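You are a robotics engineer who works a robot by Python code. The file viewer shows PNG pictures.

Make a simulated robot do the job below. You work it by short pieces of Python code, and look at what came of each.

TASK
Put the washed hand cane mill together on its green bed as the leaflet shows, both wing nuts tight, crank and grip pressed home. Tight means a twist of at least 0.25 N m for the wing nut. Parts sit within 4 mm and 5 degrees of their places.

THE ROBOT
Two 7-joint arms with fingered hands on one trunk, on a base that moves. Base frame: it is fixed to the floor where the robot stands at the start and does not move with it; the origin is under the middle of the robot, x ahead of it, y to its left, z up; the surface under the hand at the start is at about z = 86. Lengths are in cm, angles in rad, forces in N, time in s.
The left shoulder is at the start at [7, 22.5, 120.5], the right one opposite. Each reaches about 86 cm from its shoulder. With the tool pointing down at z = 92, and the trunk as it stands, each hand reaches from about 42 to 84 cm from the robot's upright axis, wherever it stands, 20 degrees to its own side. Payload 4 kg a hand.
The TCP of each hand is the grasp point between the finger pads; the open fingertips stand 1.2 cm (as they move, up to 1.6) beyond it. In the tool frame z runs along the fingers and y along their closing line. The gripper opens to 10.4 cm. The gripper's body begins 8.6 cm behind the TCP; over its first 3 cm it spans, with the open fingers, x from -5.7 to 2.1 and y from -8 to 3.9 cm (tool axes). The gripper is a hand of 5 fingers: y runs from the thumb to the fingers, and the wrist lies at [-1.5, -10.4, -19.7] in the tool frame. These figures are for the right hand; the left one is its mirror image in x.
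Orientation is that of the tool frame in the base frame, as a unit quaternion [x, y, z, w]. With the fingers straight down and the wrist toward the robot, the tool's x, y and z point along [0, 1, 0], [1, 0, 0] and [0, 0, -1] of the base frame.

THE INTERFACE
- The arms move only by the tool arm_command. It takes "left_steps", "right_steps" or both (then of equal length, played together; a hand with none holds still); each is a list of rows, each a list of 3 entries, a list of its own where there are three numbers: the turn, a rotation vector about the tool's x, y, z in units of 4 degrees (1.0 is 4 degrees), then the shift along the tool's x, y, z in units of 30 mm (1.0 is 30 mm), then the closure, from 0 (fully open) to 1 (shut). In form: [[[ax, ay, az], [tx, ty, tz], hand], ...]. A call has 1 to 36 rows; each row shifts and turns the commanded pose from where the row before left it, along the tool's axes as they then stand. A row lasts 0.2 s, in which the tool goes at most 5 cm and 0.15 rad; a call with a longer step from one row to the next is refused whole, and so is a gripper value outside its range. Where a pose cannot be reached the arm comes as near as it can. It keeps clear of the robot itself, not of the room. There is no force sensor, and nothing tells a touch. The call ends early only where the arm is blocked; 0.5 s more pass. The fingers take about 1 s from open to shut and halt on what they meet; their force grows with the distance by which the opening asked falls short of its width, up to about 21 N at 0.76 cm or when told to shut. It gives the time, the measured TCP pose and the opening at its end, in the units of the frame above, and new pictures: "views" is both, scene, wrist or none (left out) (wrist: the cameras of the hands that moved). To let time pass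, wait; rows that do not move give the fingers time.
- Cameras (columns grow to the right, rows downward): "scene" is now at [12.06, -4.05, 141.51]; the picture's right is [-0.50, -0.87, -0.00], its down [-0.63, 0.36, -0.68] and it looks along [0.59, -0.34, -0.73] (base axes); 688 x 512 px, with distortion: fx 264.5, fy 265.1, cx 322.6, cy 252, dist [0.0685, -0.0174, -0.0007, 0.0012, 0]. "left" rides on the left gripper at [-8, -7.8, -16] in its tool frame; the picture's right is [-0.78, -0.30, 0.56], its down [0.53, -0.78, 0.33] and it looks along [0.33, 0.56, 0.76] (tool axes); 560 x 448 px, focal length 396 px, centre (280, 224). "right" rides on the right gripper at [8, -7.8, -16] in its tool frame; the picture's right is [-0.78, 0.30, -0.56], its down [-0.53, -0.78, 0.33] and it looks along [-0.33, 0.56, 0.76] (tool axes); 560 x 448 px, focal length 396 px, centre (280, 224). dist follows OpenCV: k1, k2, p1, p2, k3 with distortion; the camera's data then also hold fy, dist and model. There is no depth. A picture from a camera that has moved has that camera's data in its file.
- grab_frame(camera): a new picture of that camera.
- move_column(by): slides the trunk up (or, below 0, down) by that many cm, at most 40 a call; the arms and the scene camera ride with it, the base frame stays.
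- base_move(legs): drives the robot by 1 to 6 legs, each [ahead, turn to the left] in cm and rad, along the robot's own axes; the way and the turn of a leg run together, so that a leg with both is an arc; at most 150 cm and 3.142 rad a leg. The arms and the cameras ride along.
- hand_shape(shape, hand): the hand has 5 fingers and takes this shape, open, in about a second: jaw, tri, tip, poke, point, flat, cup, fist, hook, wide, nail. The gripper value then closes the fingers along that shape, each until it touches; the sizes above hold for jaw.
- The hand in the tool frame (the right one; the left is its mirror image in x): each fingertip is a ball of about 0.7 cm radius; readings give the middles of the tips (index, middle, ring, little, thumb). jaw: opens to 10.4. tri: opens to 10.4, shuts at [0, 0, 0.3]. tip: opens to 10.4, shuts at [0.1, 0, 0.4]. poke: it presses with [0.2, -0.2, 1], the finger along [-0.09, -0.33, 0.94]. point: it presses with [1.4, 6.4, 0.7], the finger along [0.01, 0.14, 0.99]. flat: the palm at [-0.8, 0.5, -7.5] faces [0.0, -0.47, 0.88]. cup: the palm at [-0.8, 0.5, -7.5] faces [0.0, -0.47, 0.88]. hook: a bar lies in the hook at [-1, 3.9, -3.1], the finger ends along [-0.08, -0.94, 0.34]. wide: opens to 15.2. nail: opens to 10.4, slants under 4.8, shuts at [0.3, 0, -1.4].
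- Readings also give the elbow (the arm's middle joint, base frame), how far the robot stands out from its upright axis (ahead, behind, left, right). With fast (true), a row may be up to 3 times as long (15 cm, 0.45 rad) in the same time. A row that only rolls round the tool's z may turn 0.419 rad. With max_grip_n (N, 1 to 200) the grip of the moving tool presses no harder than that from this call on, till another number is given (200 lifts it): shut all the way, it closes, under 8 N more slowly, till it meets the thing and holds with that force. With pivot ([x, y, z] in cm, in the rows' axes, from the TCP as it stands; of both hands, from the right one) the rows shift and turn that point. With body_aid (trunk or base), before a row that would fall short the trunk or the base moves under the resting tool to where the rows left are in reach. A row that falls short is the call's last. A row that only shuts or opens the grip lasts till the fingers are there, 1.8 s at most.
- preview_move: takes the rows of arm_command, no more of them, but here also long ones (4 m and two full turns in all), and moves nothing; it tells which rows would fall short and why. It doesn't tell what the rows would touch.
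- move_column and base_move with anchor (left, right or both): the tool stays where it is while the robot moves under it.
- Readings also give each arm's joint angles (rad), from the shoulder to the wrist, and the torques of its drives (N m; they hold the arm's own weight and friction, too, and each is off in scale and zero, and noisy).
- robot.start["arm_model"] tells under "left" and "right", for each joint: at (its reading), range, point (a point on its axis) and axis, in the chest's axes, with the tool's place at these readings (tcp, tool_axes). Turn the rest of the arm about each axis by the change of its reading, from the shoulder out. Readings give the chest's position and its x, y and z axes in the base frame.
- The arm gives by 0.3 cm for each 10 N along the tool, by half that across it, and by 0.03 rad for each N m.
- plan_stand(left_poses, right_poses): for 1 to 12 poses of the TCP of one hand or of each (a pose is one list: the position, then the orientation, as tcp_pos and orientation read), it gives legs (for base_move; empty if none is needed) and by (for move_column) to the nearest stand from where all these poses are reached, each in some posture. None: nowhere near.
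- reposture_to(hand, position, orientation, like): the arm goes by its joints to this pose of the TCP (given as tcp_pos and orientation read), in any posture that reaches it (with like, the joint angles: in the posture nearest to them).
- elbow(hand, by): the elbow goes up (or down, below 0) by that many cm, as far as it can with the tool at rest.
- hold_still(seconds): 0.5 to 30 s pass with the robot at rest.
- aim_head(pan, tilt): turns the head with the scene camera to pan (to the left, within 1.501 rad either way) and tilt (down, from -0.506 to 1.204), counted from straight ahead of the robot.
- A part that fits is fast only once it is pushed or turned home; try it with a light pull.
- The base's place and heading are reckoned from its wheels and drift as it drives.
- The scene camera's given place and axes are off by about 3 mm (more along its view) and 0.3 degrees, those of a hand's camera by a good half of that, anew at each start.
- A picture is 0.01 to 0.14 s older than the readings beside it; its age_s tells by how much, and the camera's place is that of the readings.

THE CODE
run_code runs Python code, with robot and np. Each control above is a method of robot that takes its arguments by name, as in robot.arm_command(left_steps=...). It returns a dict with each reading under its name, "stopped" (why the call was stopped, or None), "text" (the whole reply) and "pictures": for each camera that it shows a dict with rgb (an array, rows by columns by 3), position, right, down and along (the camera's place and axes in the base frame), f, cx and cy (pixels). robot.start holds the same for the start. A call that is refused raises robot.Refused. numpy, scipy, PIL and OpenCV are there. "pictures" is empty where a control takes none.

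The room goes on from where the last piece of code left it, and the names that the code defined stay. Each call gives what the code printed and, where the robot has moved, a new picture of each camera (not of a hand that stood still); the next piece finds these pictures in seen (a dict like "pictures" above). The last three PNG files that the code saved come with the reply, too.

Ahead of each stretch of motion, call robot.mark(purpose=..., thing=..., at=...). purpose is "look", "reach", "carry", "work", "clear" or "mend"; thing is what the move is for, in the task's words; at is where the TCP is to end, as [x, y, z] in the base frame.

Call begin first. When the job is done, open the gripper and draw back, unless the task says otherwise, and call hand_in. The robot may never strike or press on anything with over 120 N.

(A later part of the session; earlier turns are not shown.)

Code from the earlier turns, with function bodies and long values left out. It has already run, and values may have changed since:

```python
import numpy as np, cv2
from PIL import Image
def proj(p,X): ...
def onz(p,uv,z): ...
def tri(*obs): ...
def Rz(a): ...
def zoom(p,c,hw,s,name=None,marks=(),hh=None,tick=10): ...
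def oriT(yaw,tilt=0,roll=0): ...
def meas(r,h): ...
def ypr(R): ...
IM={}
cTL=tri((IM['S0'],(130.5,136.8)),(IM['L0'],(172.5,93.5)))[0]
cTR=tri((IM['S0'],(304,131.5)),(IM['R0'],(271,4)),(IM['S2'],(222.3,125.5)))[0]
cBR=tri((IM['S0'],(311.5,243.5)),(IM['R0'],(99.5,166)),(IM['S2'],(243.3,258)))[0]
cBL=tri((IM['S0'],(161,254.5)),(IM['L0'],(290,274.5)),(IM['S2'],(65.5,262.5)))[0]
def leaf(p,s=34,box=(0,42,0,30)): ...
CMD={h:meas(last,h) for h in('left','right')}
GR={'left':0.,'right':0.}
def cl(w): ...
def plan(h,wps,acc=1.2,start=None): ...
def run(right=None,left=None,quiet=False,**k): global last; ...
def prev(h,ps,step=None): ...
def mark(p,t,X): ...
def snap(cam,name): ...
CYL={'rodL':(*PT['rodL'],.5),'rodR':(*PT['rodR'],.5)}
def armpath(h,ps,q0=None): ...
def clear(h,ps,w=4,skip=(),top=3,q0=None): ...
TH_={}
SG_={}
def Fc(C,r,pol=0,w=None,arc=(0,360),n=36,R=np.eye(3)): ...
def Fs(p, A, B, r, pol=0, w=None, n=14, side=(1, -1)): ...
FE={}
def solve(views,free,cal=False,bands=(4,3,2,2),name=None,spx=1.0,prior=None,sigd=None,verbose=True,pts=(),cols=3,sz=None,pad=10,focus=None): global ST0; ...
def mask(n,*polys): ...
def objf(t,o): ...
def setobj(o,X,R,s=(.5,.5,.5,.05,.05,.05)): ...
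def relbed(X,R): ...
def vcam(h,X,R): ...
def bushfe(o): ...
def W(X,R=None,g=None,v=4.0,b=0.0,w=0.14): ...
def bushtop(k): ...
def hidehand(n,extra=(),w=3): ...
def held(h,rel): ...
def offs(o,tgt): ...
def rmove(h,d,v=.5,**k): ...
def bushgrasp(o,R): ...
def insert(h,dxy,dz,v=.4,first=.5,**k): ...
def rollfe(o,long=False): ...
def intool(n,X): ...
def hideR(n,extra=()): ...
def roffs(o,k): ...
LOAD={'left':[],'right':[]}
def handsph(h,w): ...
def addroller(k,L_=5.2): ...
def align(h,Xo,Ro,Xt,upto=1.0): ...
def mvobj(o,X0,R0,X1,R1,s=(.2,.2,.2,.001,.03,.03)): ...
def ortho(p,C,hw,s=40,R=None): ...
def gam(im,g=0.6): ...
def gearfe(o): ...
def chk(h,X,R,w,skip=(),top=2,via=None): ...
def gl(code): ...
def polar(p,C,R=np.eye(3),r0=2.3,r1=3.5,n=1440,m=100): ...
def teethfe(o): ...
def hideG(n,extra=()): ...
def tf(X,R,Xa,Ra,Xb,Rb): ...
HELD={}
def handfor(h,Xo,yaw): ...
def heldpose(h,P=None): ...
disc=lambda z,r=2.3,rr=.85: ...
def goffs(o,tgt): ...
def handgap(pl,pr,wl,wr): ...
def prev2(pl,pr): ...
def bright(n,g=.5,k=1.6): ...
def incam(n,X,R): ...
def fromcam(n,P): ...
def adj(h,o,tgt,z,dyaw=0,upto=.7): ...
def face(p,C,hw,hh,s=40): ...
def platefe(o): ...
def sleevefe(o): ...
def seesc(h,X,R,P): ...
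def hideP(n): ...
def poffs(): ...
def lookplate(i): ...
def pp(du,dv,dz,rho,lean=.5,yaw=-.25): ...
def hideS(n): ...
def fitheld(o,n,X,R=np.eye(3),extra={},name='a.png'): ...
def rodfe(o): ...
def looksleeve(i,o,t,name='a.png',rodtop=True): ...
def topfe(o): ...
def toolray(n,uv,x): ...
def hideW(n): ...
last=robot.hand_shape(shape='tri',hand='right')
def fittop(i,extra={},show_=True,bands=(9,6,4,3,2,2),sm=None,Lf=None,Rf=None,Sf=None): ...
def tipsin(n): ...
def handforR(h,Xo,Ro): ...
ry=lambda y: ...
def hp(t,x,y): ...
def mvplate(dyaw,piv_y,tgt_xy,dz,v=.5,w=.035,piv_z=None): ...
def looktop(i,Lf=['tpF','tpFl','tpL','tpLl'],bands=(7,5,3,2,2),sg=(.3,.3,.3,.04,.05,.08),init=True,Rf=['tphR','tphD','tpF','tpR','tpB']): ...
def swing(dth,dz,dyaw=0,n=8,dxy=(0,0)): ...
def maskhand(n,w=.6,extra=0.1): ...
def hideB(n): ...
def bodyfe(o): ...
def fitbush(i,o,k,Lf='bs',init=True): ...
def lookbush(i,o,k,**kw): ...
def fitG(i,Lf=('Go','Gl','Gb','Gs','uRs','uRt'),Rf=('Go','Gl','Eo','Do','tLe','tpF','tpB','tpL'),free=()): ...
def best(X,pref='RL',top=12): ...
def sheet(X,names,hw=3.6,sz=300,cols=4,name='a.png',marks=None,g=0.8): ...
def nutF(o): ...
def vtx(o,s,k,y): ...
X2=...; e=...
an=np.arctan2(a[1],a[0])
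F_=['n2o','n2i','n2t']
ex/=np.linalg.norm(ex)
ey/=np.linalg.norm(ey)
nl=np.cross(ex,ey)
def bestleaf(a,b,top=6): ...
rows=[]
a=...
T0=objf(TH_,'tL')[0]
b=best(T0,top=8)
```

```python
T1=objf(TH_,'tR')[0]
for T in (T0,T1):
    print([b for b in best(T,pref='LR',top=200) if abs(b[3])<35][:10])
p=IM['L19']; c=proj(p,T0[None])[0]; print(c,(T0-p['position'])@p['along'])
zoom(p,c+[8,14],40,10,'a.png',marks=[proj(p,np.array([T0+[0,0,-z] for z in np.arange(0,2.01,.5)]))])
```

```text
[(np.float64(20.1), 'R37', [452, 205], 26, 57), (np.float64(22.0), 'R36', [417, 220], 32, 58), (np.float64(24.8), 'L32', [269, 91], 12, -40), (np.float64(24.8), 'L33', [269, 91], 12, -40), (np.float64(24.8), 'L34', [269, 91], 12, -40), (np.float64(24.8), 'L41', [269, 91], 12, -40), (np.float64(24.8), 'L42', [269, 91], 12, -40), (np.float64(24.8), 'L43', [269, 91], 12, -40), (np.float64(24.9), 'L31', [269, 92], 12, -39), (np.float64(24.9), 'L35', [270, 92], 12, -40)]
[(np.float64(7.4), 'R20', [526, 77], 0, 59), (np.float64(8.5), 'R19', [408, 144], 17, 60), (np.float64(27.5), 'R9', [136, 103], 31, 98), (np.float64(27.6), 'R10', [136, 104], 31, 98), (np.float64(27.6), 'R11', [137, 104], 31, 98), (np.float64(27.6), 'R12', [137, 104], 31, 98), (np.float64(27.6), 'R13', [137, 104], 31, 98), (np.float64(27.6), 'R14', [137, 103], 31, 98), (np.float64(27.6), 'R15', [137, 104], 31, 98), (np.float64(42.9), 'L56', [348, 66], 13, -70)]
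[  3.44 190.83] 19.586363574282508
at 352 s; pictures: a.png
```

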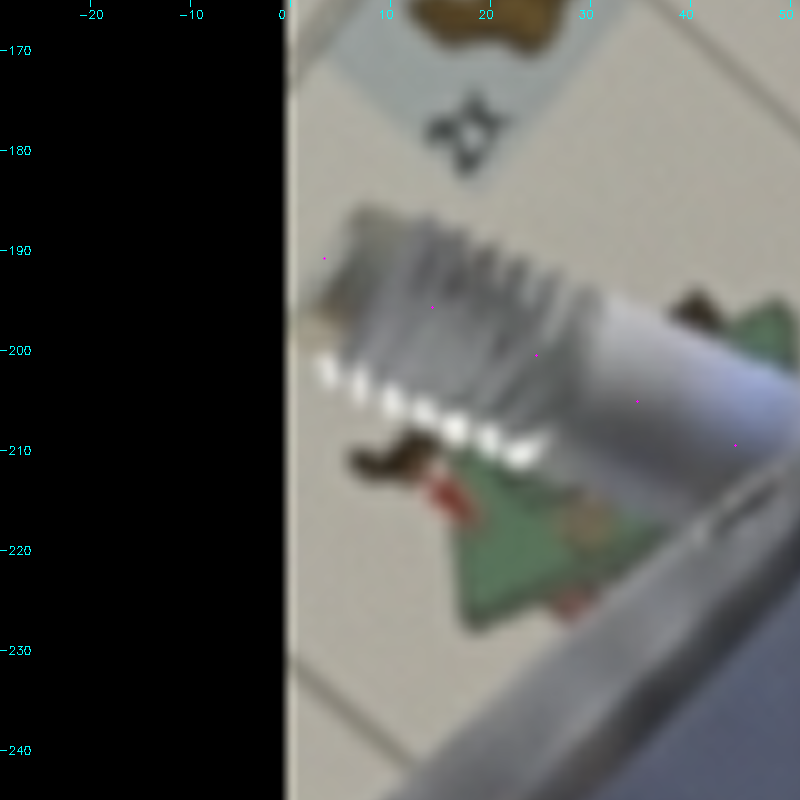

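```python
sheet(T1-[0,0,.6],['R19','R20'],hw=1.1,sz=700,cols=2,name='a.png',marks=lambda p:[proj(p,np.array([T1+[0,0,-z] for z in np.arange(0,1.51,.25)]))],g=1)
```

```text
at 352 s; pictures: a.png
```

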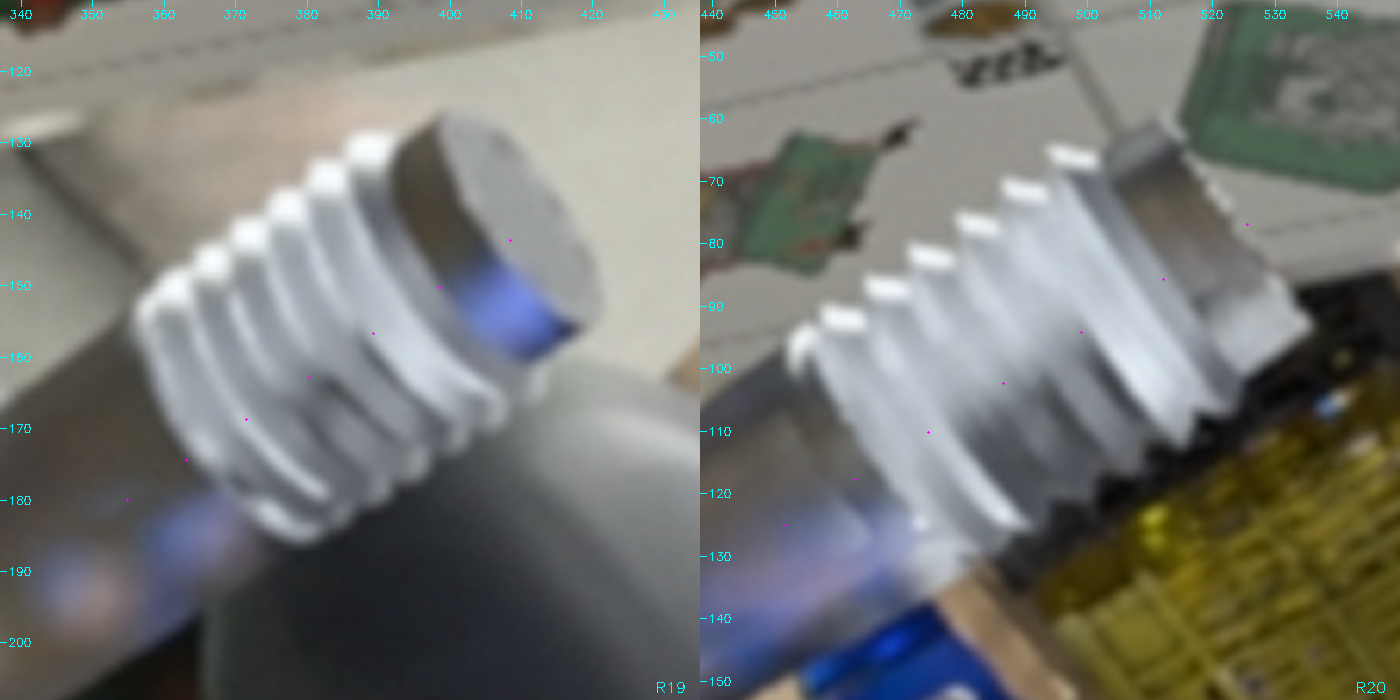

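```python
X,R=CMD['right']; LOAD['right']=[]
N1=objf(TH_,'n1')[0]; N2=objf(TH_,'n2')[0]; y1=np.degrees(TH_['n1a'])+90; y2=np.degrees(TH_['n2a'])-90; print(y1,y2)
CYL['bushD']=(63.03,-15.86,103.3,1.64); CYL['bushE']=(55.71,-15.95,103.3,1.64)
Rg=oriT(y1,-4); Xg=np.array([N1[0],N1[1],87.35])+Rg@[0,.1,0]
g0=GR['right']; GR['right']=cl(4.2)
ps=plan('right',[W(X+[0,0,5],v=2,b=1),W(X+[1,-2,7.5],oriT(17,0),v=3,b=3),W([72,-41,104],oriT(60,-4),v=4.5,b=6),W(Xg+[0,0,6],Rg,cl(3.9),v=4,b=3),W(Xg+[0,0,2],v=2.5),W(Xg,v=1.2)]); GR['right']=g0
print(clear('right',ps,4.2,skip=[k for k in CYL if k.startswith('top')],top=5)); prev('right',ps)
q0=armpath('right',ps)[-1][0]
def camgap(P,a):
    C=P[0]+P[1]@np.array([8,-7.8,-16.]); d=a[3]-a[2]; t=np.clip((C-a[2])@d/(d@d),0,1); return np.linalg.norm(C-a[2]-t*d)
for T in (T0,T1):
    st=(Xg,Rg); p1=plan('right',[W(Xg+[0,0,22],v=4),W(T+[0,0,8],oriT(150,-4),v=4),W(T+[0,0,1.5],v=4)],start=st)
    p2=[(T+[0,0,1.3],oriT(y,-4),1) for y in range(150,-71,-10)]
    A=armpath('right',p1+p2,q0)[len(p1):]; hg=handgap([CMD['left']+(0,)]*len(p2),p2,3.6,2)
    for k in range(0,len(p2),2): print(150-10*k,A[k][1],A[k][0].round(2),A[k][2].round(0),'cam',round(camgap(p2[k],A[k]),1),'left',hg[k])
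for n in ['R88','R89','R90','R87','R86']:
    print(n,ypr(IM[n]['tool'][1]),IM[n]['rgb'].mean())
```

```text
75.75726426797051 -33.72833364492498
([('shaftR', (1.1, 0, [0, -3, 0])), ('bushD', (1.5, 0, [1, 3, 0])), ('rib0', (2.0, 0, [1, 3, 0])), ('shaftB', (2.3, 0, [1, 3, 0])), ('rib1', (2.4, 0, [1, 3, 0]))], 'IK ok', [1.54, 0.99, -1.97, 1.23, 2.3, -0.89, -1.25], 'elbow', [49.0, -66.0, 120.0])
right 17 rows: ['every row is in reach']
150 True [ 1.78  0.16 -1.75  1.31  2.37 -1.37 -1.41] [ 58. -41. 127.] cam 6.1 left 3.6
130 True [ 1.83  0.25 -1.8   1.47  2.35 -1.12 -1.08] [ 57. -44. 129.] cam 8.6 left 4.3
110 True [ 1.93  0.31 -1.91  1.62  2.28 -0.87 -0.71] [ 56. -46. 131.] cam 10.2 left 4.2
90 True [ 2.09  0.29 -2.07  1.75  2.18 -0.62 -0.25] [ 55. -46. 136.] cam 10.5 left 4.2
70 True [ 2.32  0.15 -2.3   1.86  2.09 -0.38  0.28] [ 50. -42. 142.] cam 10.5 left 4.6
50 True [ 2.56 -0.11 -2.51  1.92  2.13 -0.18  0.78] [ 44. -35. 147.] cam 10.6 left 5.4
30 True [ 2.67 -0.28 -2.54  1.93  2.04 -0.23  1.31] [ 39. -30. 148.] cam 10.6 left 6.6
10 True [ 2.73 -0.39 -2.52  1.89  2.19 -0.4   1.56] [ 36. -27. 148.] cam 10.6 left 7.7
-10 True [ 2.66 -0.39 -2.45  1.8   2.19 -0.7   1.86] [ 38. -27. 147.] cam 10.5 left 6.5
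-30 True [ 2.56 -0.39 -2.39  1.68  2.24 -0.99  2.11] [ 40. -26. 145.] cam 10.5 left 5.9
-50 True [ 2.45 -0.39 -2.35  1.53  2.3  -1.24  2.34] [ 43. -26. 143.] cam 10.5 left 6.0
-70 True [ 2.34 -0.39 -2.34  1.38  2.37 -1.46  2.58] [ 45. -25. 141.] cam 10.5 left 5.8
150 True [ 1.84  0.73 -1.81  1.73  2.34 -1.45 -1.54] [ 53. -59. 127.] cam 5.3 left 22.8
130 True [ 1.88  0.82 -1.85  1.82  2.31 -1.25 -1.25] [ 52. -61. 128.] cam 7.3 left 23.1
110 True [ 1.95  0.9  -1.91  1.94  2.22 -1.06 -0.91] [ 50. -64. 128.] cam 9.3 left 23.9
90 True [ 2.05  0.95 -2.01  2.06  2.05 -0.88 -0.48] [ 48. -65. 130.] cam 10.5 left 24.0
70 True [ 2.17  0.96 -2.13  2.17  1.79 -0.77  0.06] [ 47. -65. 132.] cam 10.5 left 24.1
50 True [ 2.27  0.91 -2.23  2.27  1.49 -0.78  0.67] [ 46. -65. 134.] cam 10.5 left 24.7
30 True [ 2.31  0.83 -2.23  2.33  1.3  -0.92  1.22] [ 47. -63. 136.] cam 10.5 left 25.7
10 True [ 2.31  0.72 -2.21  2.35  1.27 -1.11  1.66] [ 48. -60. 137.] cam 10.5 left 23.5
-10 True [ 2.3   0.59 -2.18  2.32  1.35 -1.28  2.02] [ 50. -56. 139.] cam 10.5 left 20.9
-30 True [ 2.28  0.48 -2.16  2.24  1.5  -1.42  2.31] [ 51. -52. 140.] cam 10.5 left 19.6
-50 True [ 2.26  0.39 -2.15  2.13  1.68 -1.52  2.57] [ 51. -49. 140.] cam 10.5 left 20.0
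-70 True [ 2.23  0.33 -2.16  2.01  1.85 -1.59  2.8 ] [ 52. -47. 140.] cam 10.5 left 21.9
R88 [178.69   4.28  19.25] 13.928425276360544
R89 [178.58   4.01  22.33] 10.310286458333334
R90 [178.57   4.07  22.42] 11.896800595238096
R87 [179.63   4.21   6.98] 72.06206420068027
R86 [179.63   4.21   6.98] 56.96538052721088
at 352 s; pictures: scene
```

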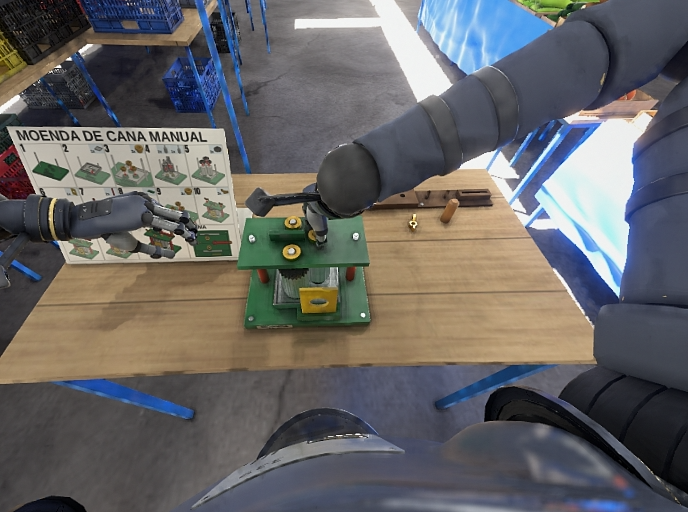

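```python
mark('clear','upper bush (drive)',X+[0,0,5])
p0=[(X,R,cl(3.8)),(X,R,cl(4.2))]
run(right=p0,quiet=True)
mark('reach','wing nut',Xg)
run(right=ps)
snap('right','R106'); snap('left','L106'); snap('scene','S106'); hideB('R106'); hidehand('L106'); maskhand('S106',3.9,-.1)
setobj('G',np.array([59.44,-20.6,103.3]),np.eye(3),s=(.1,.1,.3,.001,.02,.02))
solve({'S106':['Go','Eo','Do','tpF','tpB','tpL','tpR','sFL','sFR'],'L106':['Go','Eo','Do','tpF','tpFl','tpL','sFL','sBL']},['Gx','Gy','Gz'],bands=(4,3,2,2),name='b.png',focus=['Go','Eo'],pad=10)
SG_.update(n1x=.2,n1y=.2,n1z=.02,n1a=.03)
solve({'R106':['n1o','n1i','n1t','n1w']},['n1x','n1y','n1a'],bands=(6,4,3,2),name='a.png',pad=15)
print(intool('R106',objf(TH_,'n1')[0]), last['right_fingertips'])
```

```text
right X [ 77.06 -47.27  87.4 ] ypr [76.   -3.95  0.21] err [-0.02  0.14  0.06] [0.09 0.19 0.22] w 3.84 q [ 1.51  0.99 -1.92  1.22  2.28 -0.91 -1.25]
t 357.6 chest [ 14.53 -21.72 121.27] stopped None
Gx=59.416(0.039) Gy=-20.640(0.046) Gz=103.228(0.031)
   S106 d [ 0.    0.03 -0.01] [ 0.   -0.    0.02] mad 0.15 Go:36/40 Eo:40/40 Do:35/40 tpF:26/30 tpB:28/30 tpL:17/20 tpR:19/20 sFL:20/20 sFR:20/20
   L106 d [-0.01 -0.03  0.04] [-0.03  0.05 -0.09] mad 0.30 Go:25/40 Eo:40/40 Do:29/40 tpF:29/30 tpFl:26/30 tpL:15/20 sFL:13/20 sBL:20/20
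n1x=77.115(0.078) n1y=-47.436(0.075) n1a=-0.251(0.006)
   R106 d [-0.02  0.01  0.01] [ 0.    0.02 -0.01] mad 0.33 n1o:24/24 n1i:3/16 n1t:13/26 n1w:23/36
[-0.11 -0.12  0.3 ] [[0.97, 2.6, 0.44], [-0.94, 2.68, 0.38], [-2.55, -0.84, -5.62], [-3.74, -0.8, -6.18], [0.01, -2.76, 0.27]]
at 358 s; pictures: scene, right, b.png, a.png
```

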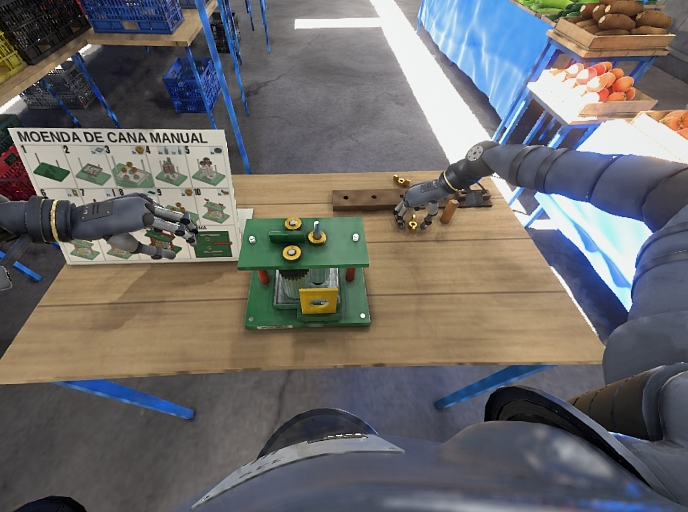

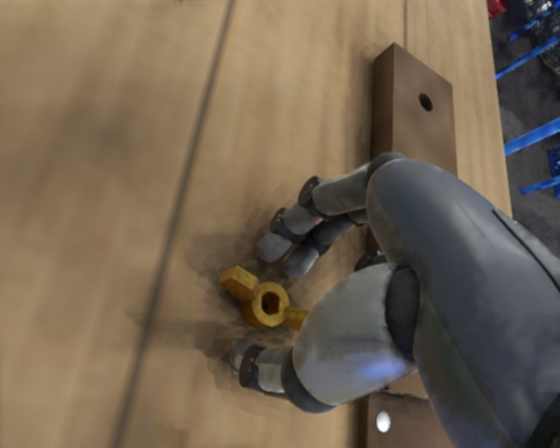

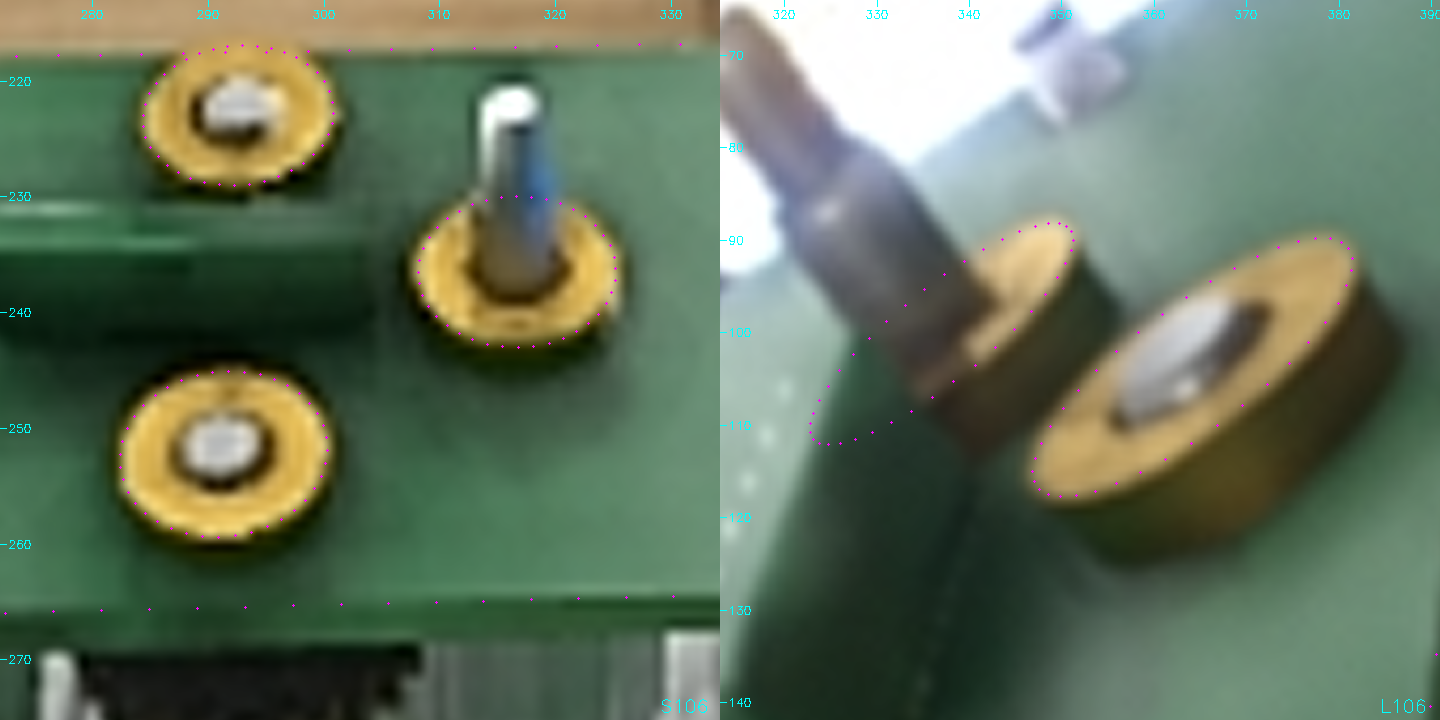

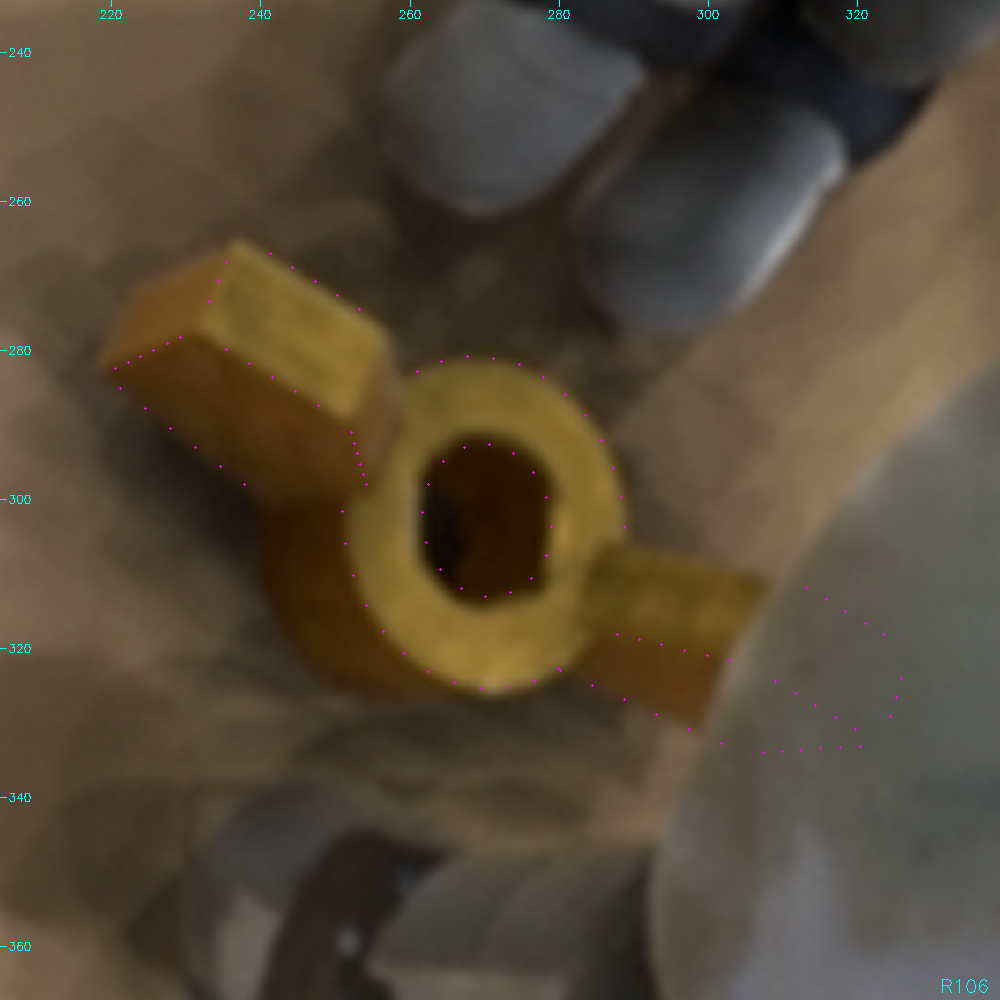

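```python
X,R=CMD['right']; Xn=X+R@[-.08,0,0]-[0,0,.13]
run(right=[(Xn,R,GR['right']),(Xn,R,1.0)],max_grip_n=9); print(last['right_fingertips'])
snap('right','R107'); hideB('R107')
SG_.update(n1x=.2,n1y=.2,n1z=.05,n1a=.1,n1b=.05,n1c=.05)
solve({'R107':['n1o','n1t','n1w']},['n1'+a for a in 'xyzabc'],bands=(6,4,3,2),name='a.png',pad=15)
print(intool('R107',objf(TH_,'n1')[0]))
```

```text
right X [ 77.1  -47.33  87.32] ypr [75.99 -4.06  0.17] err [-0.06  0.1   0.11] [-0.02  0.18  0.22] w 1.26 q [ 1.51  0.99 -1.92  1.22  2.28 -0.91 -1.25]
t 359.1 chest [ 14.49 -21.73 121.28] stopped None
[[0.89, 1.16, 0.41], [-0.97, 1.4, 0.37], [-2.52, -0.79, -5.62], [-3.74, -0.8, -6.18], [0.05, -1.71, 0.32]]
n1x=77.133(0.084) n1y=-47.501(0.076) n1z=87.076(0.048) n1a=-0.206(0.009) n1b=-0.011(0.017) n1c=-0.015(0.015)
   R107 d [ 0.01 -0.01 -0.02] [-0.01 -0.01 -0.  ] mad 0.28 n1o:18/24 n1t:12/26 n1w:16/36
[-0.08 -0.15  0.28]
at 359 s; pictures: scene, right, a.png
```

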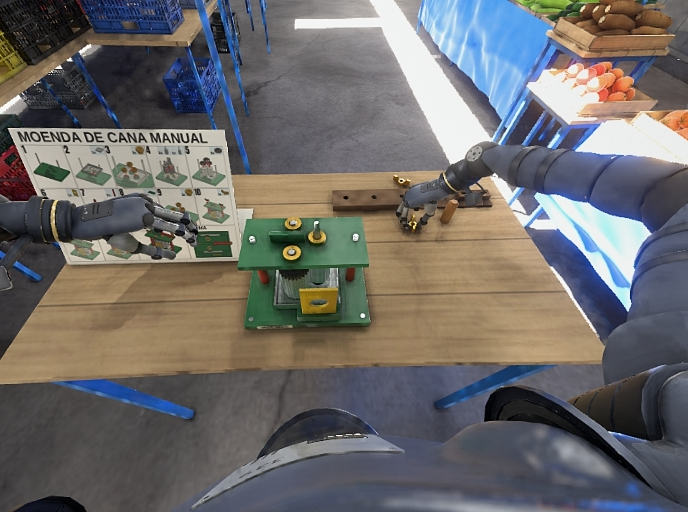

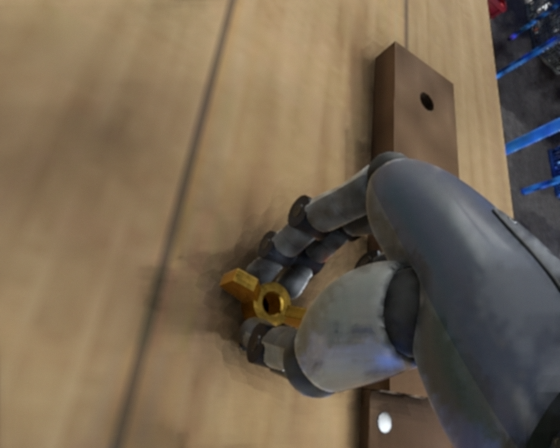

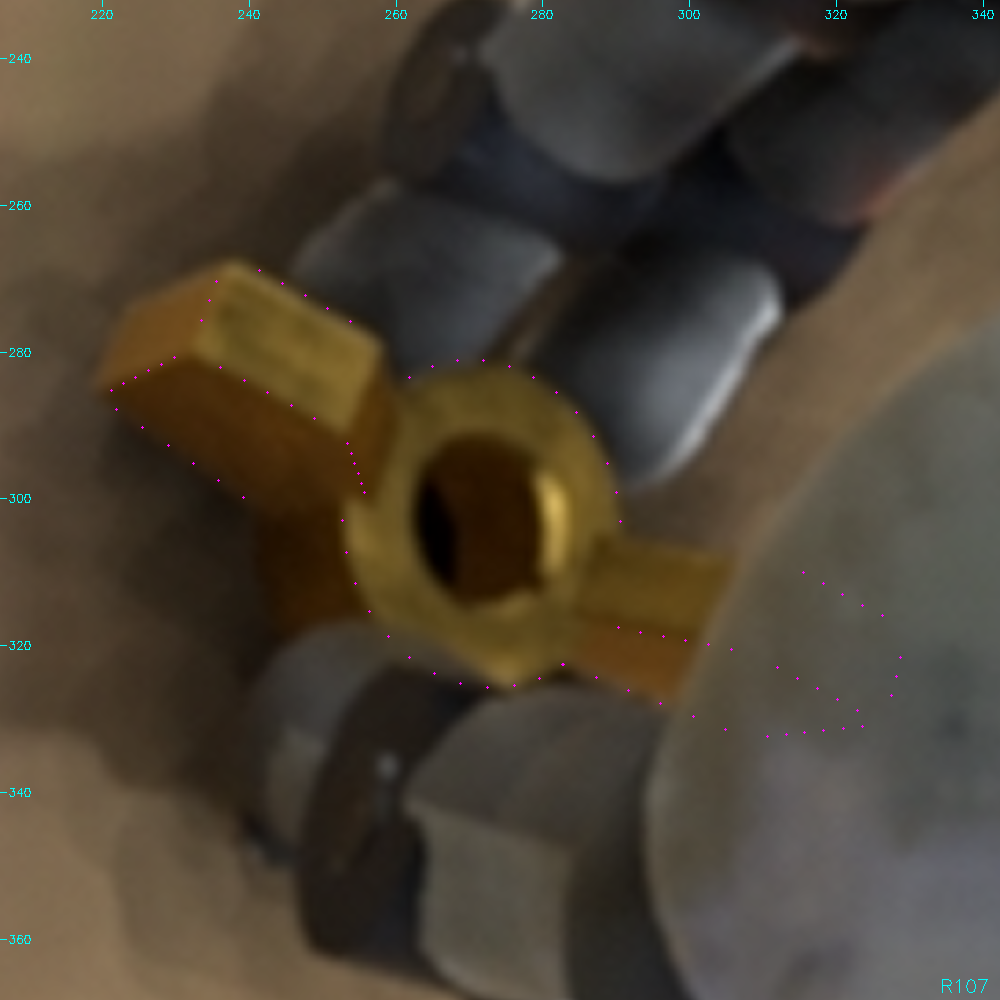

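```python
Xt,Rt=meas(last,'right'); Xo,Ro=objf(TH_,'n1'); HELD['right']=(Rt.T@(Xo-Xt),Rt.T@Ro); LOAD['right']=[(0,-.1,.9,1.1),(2,-.1,0,.9),(-2,-.1,0,.9)]
Xh,Rh=handfor('right',T1+[0,0,.45+TH_['Nh']],125)
mark('carry','wing nut (right rod)',Xh)
rmove('right',[0,0,2.5],v=1.0); print(last['right_fingertips'])
def hideN(n): mask(n,[(246,268),(262,232),(300,183),(385,150),(560,255),(560,448),(435,448),(410,378),(320,402),(250,370),(238,335),(243,317),(256,314),(273,324),(295,326),(297,303),(312,287),(294,300),(288,284),(278,277),(262,278),(256,272)])
snap('right','R108'); hideN('R108'); setobj('n1',*heldpose('right'),s=(.2,.2,.15,.1,.08,.08))
solve({'R108':['n1o','n1t','n1w']},['n1'+a for a in 'xyzabc'],bands=(5,4,3,2),name='a.png',pad=15)
print(intool('R108',objf(TH_,'n1')[0]))
```

```text
right X [ 77.14 -47.37  89.73] ypr [75.99 -4.06  0.17] err [-0.02  0.05  0.02] [-0.02  0.18  0.22] w 1.05 q [ 1.57  1.02 -1.92  1.27  2.24 -0.95 -1.19]
t 360.0 chest [ 14.55 -21.72 120.51] stopped None
[[0.89, 1.16, 0.41], [-0.94, 1.36, 0.48], [-2.58, -0.64, -6.41], [-3.74, -0.6, -6.91], [0.13, -1.52, 0.26]]
n1x=77.126(0.101) n1y=-47.484(0.080) n1z=89.498(0.126) n1a=-0.237(0.012) n1b=0.066(0.020) n1c=0.150(0.018)
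   R108 d [0.   0.01 0.  ] [ 0.01 -0.    0.  ] mad 0.50 n1o:9/24 n1t:6/26 n1w:14/36
[-0.01 -0.09  0.24]
at 360 s; pictures: scene, right, a.png
```

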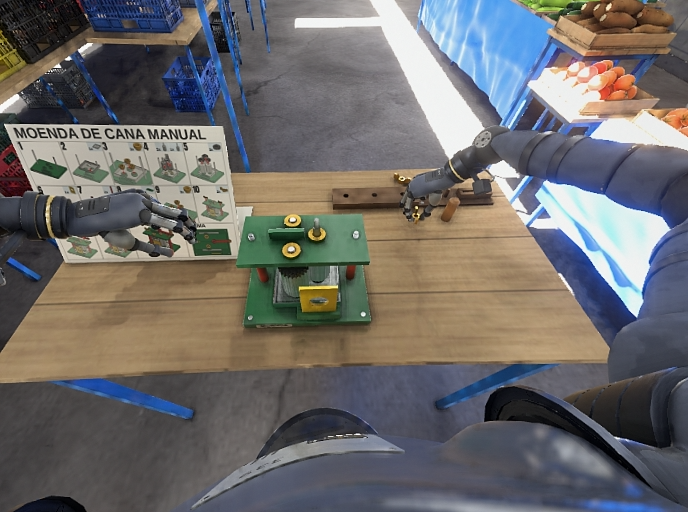

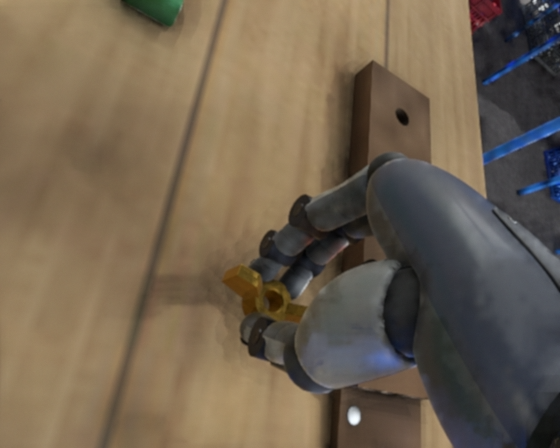

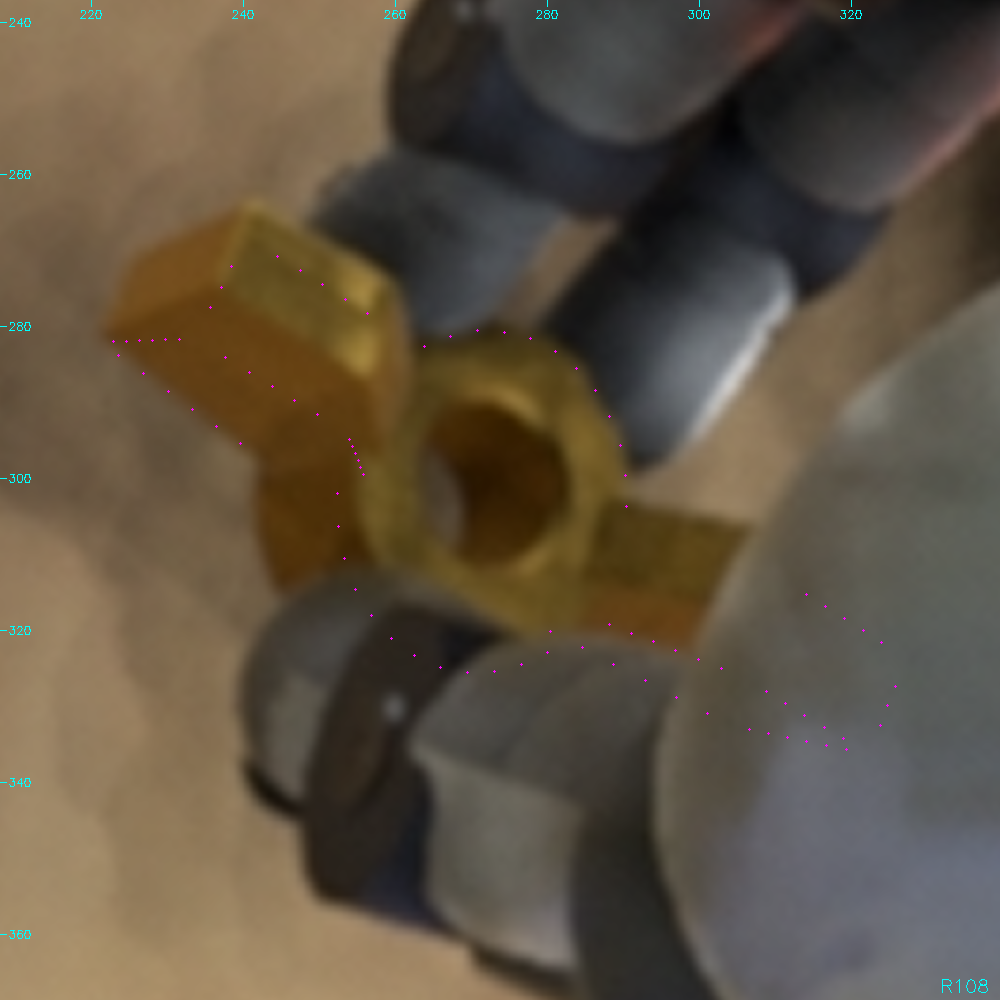

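```python
Xt,Rt=meas(last,'right'); Xo,Ro=heldpose('right'); setobj('n1',Xo+Rt@[0,.25,0],Ro,s=(.3,.3,.2,.15,.15,.15))
pts=[('R108',vtx('n1',-1,2,1),(241,263),.7),('R108',vtx('n1',-1,2,-1),(237.5,275),.7),('R108',vtx('n1',-1,1,-1),(256,286.5),.8),('R108',vtx('n1',-1,3,-1),(221.5,281),.7),('R108',lambda t:objf(t,'n1')[0],(273.5,299.5),.7)]
solve({'R108':[]},['n1'+a for a in 'xyzabc'],bands=(4,4),pts=pts)
solve({'R108':['n1o','n1t','n1w']},['n1'+a for a in 'xyzabc'],bands=(3,2,2),name='a.png',pad=15)
print(intool('R108',objf(TH_,'n1')[0]),np.degrees([TH_['n1'+a] for a in 'abc']))
```

```text
n1x=77.203(0.111) n1y=-47.273(0.091) n1z=89.427(0.159) n1a=-0.212(0.016) n1b=0.047(0.019) n1c=-0.033(0.026)
   R108 d [ 0.  0. -0.] [ 0. -0.  0.] mad 0.67 
n1x=77.220(0.111) n1y=-47.284(0.084) n1z=89.376(0.146) n1a=-0.230(0.010) n1b=0.032(0.023) n1c=-0.062(0.016)
   R108 d [ 0.   -0.   -0.01] [-0. -0.  0.] mad 0.24 n1o:16/24 n1t:5/26 n1w:21/36
[-0.06  0.13  0.35] [-13.18   1.85  -3.54]
at 360 s; pictures: a.png
```

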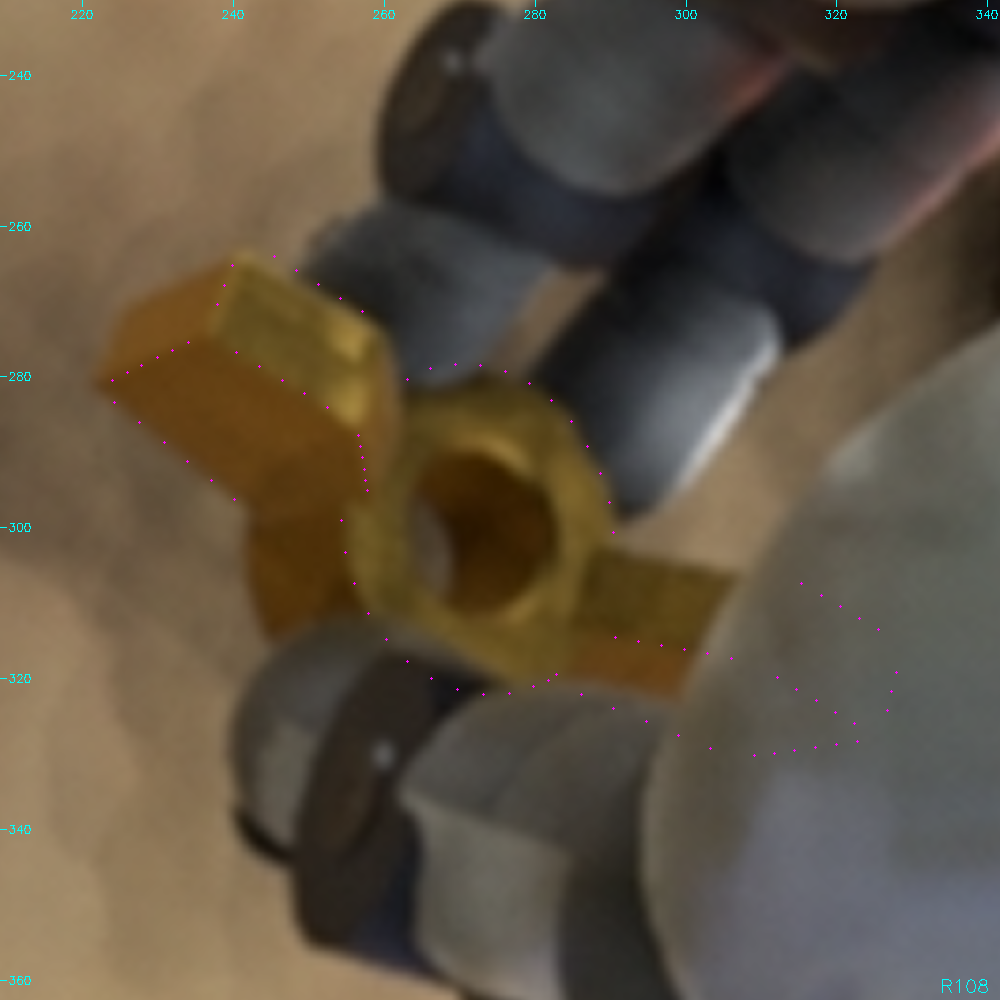

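```python
Xt,Rt=meas(last,'right'); Xo,Ro=objf(TH_,'n1'); HELD['right']=(Rt.T@(Xo-Xt),Rt.T@Ro)
Xh,Rh=handfor('right',T1+[0,0,.5+TH_['Nh']],125); print(ypr(Rh)); X,R=CMD['right']
ps=plan('right',[W(X+[-1,1,8],v=3.5,b=4),W([66,-35,109],oriT(112,-4),v=4,b=5),W(Xh+[0,0,2.5],Rh,v=3,b=2),W(Xh,v=1.2)])
print(clear('right',ps,1.2,skip=['rodR'],top=4)); prev('right',ps)
run(right=ps); print(last['right_fingertips'])
def looknut(i,o,k,Lf='obtw',Sf='ot',Rf='otw',init=True,bands=(4,3,2,2),take=True,s=(.25,.25,.2,.06,.06,.06),Rref=('tpF','tpR','tpB','Go')):
    L_,S_,R_='L%d'%i,'S%d'%i,'R%d'%i
    if take: snap('scene',S_); snap('right',R_); snap('left',L_); hideN(R_); hidehand(L_); maskhand(S_,1.4,-.1)
    if init: setobj(o,*heldpose('right'),s=s)
    V={R_:[o+a for a in Rf]+list(Rref),S_:[o+a for a in Sf]+['Eo','Go','tpF','tpB','tpL','tpR','sFL','sFR'],L_:[o+a for a in Lf]+['Eo','Do','tpF','tpFl','tpL','sFL','sBL']}
    solve(V,[o+a for a in 'xyzabc'],bands=bands,name='a.png',focus=[o+'o',o+'t',o+'b',o+'w'],pad=10)
    X,R=objf(TH_,o); Xt,Rt=meas(last,'right'); HELD['right']=(Rt.T@(X-Xt),Rt.T@R); B=X-R[:,2]*TH_['Nh']
    print('bottom-rodtop',B-objf(TH_,'t'+k)[0],'axis',np.degrees(R[:2,2]),'wing',np.degrees(TH_[o+'a']),'held',HELD['right'][0])
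looknut(109,'n1','R')
```

```text
[124.99  -0.49  -1.63]
([('top1_0', (1.2, 13, [0, 0, 1])), ('top2_0', (1.2, 13, [0, 0, 1])), ('top2_1', (1.2, 13, [0, 0, 1])), ('top3_0', (1.2, 13, [0, 0, 1]))], 'IK ok', [1.85, 0.89, -1.78, 1.85, 2.31, -1.23, -1.19], 'elbow', [51.0, -63.0, 126.0])
right 14 rows: ['every row is in reach']
right X [ 59.41 -28.26 105.62] ypr [125.1   -0.37  -1.46] err [-0.14  0.02  0.1 ] [0.   0.21 0.11] w 0.91 q [ 1.84  0.89 -1.78  1.85  2.31 -1.23 -1.2 ]
t 363.2 chest [ 14.48 -21.67 120.81] stopped None
[[0.89, 1.16, 0.41], [-0.89, 1.27, 0.35], [-2.48, -0.53, -6.55], [-3.72, -0.57, -6.98], [0.09, -1.48, 0.38]]
n1x=59.366(0.023) n1y=-28.170(0.026) n1z=105.434(0.025) n1a=0.673(0.009) n1b=-0.022(0.010) n1c=0.026(0.014)
   R109 d [-0.13  0.01 -0.09] [-0.04  0.11  0.06] mad 0.26 n1o:6/24 n1t:8/26 n1w:12/36 tpF:24/30 tpR:20/20 tpB:0/30 Go:0/40
   S109 d [ 0.    0.03 -0.01] [-0.   -0.   -0.01] mad 0.19 n1o:3/24 n1t:8/26 Eo:40/40 Go:37/40 tpF:29/30 tpB:21/30 tpL:18/20 tpR:11/20 sFL:20/20 sFR:20/20
   L109 d [-0.02 -0.03  0.02] [-0.05  0.05 -0.1 ] mad 0.32 n1o:4/24 n1b:6/12 n1t:11/26 n1w:21/36 Eo:40/40 Do:31/40 tpF:29/30 tpFl:28/30 tpL:15/20 sFL:10/20 sBL:20/20
bottom-rodtop [-0.17  0.01  0.76] axis [-0.06 -1.92] wing 38.54918077808053 held [-0.01  0.1   0.19]
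at 363 s; pictures: scene, right, a.png
```

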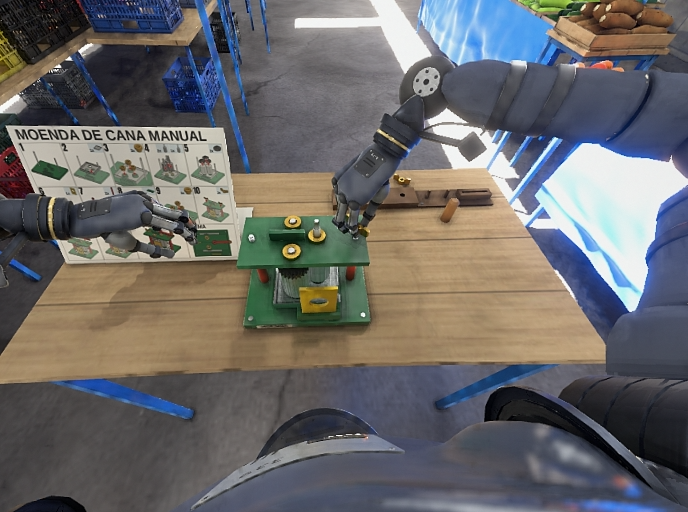

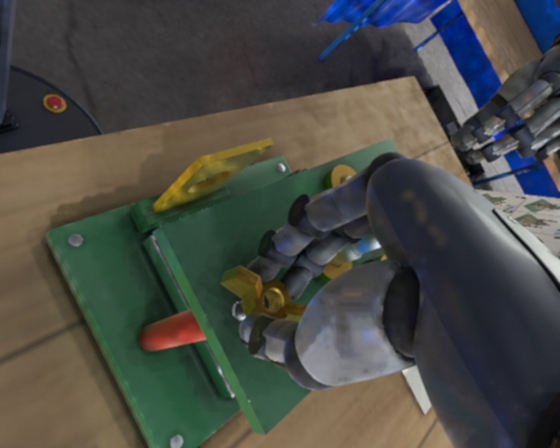

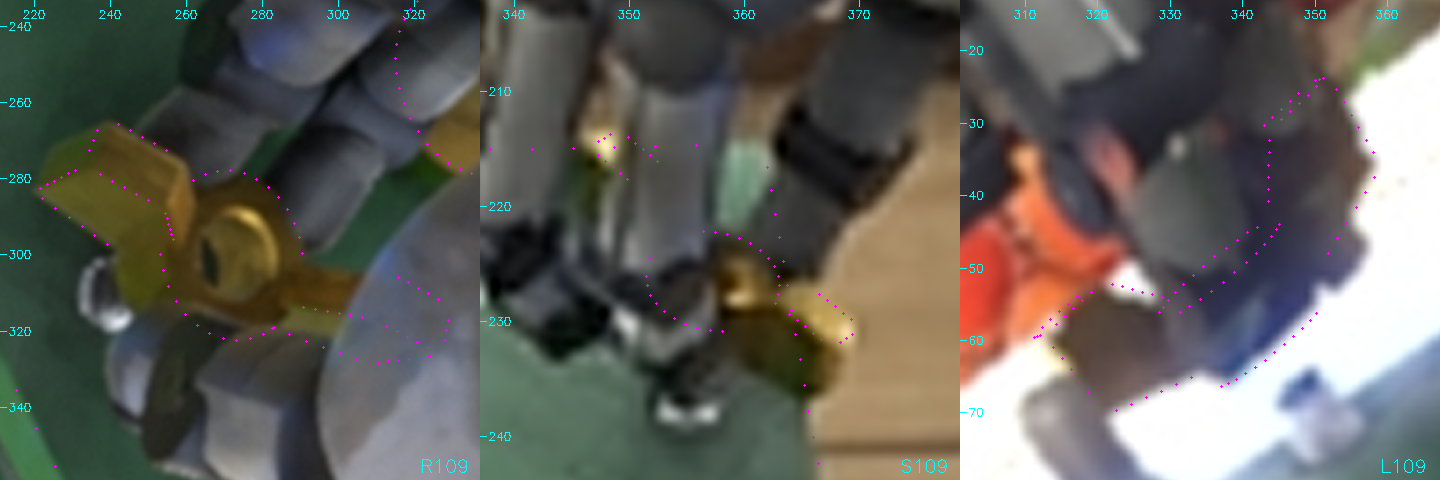

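```python
for k in 'LR':
    FE['t%ss'%k]=(lambda k:lambda t,p:Fs(p,objf(t,'t'+k)[0]-[0,0,.4],objf(t,'t'+k)[0]-[0,0,1.0],.47,n=6))(k)
    FE['t%sd'%k]=(lambda k:lambda t,p:Fc(objf(t,'t'+k)[0],.39,n=16))(k)
def zo(n,X,fs,hw,name=None,g=.65,sz=480):
    p=IM[n]; z=(X-p['position'])@p['along']; h=max(6,int(round(hw*p['f']/z))); c=proj(p,X[None])[0]
    im=zoom(gam(p['rgb'],g),c,h,sz/2/h,marks=[proj(p,FE[f](TH_,p)[0]) for f in fs]); im=cv2.resize(im,(sz,sz)); cv2.putText(im,n,(sz-50,sz-8),0,.5,(0,255,255),1); return im
def zos(ns,X,fs,hw,name='b.png',**k): Image.fromarray(np.vstack([np.hstack([zo(n,X,f_,hw,**k) for n in ns]) for f_ in (fs,[])])).save(name)
zos(['R109','S109','L109'],T1+[0,0,1.2],['n1o','n1b','n1t','n1w','tRs','tRd'],2.8)
```

```text
at 363 s; pictures: b.png
```

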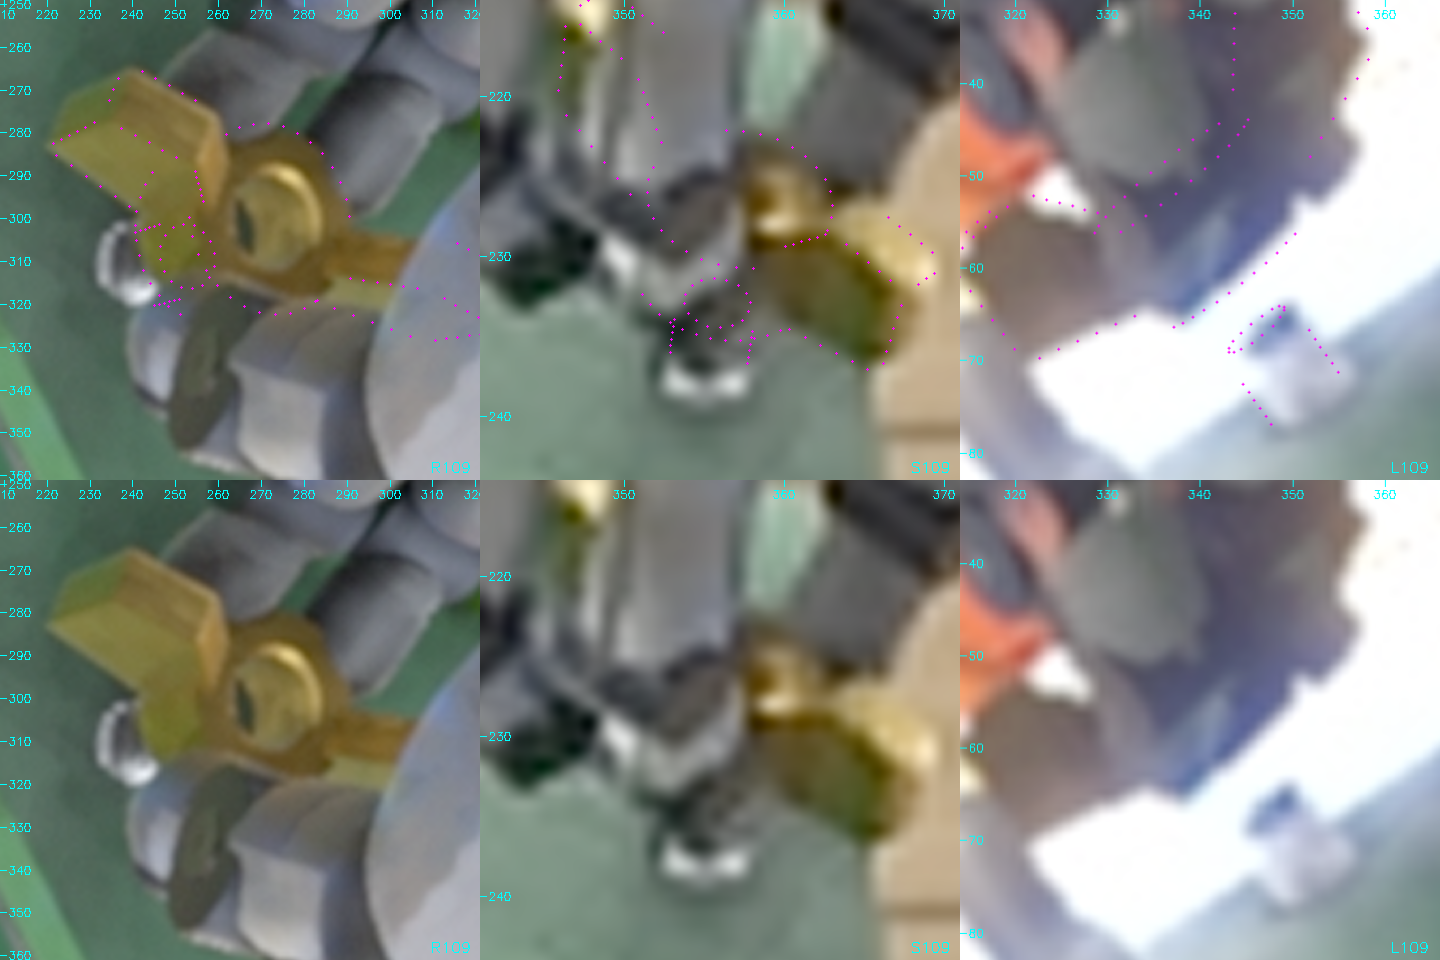

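```python
print(best(T1,top=14))
zos(['S106','L106','L100','R105'],T1-[0,0,.5],['tRs','tRd'],1.4,sz=360,g=.9)
zos(['S106','L106','R100','R104'],T0-[0,0,.5],['tLs','tLd'],1.4,sz=360,g=.9,name='c.png')
```

```text
[(np.float64(7.4), 'R20', [526, 77], 0, 59), (np.float64(8.5), 'R19', [408, 144], 17, 60), (np.float64(15.8), 'R72', [331, 280], 46, 1), (np.float64(17.6), 'L55', [373, 34], 43, -58), (np.float64(19.0), 'R90', [41, 227], 53, -130), (np.float64(20.1), 'R89', [50, 244], 55, -130), (np.float64(20.3), 'R88', [53, 246], 58, -134), (np.float64(20.7), 'R109', [253, 309], 57, 76), (np.float64(20.7), 'R87', [54, 253], 66, -154), (np.float64(20.8), 'R105', [366, 391], 45, -56), (np.float64(20.9), 'L54', [402, 85], 50, -58), (np.float64(21.4), 'L49', [209, 164], 37, -59), (np.float64(21.8), 'R86', [51, 259], 67, -153), (np.float64(22.3), 'L53', [412, 101], 53, -59)]
at 363 s; pictures: b.png, c.png
```

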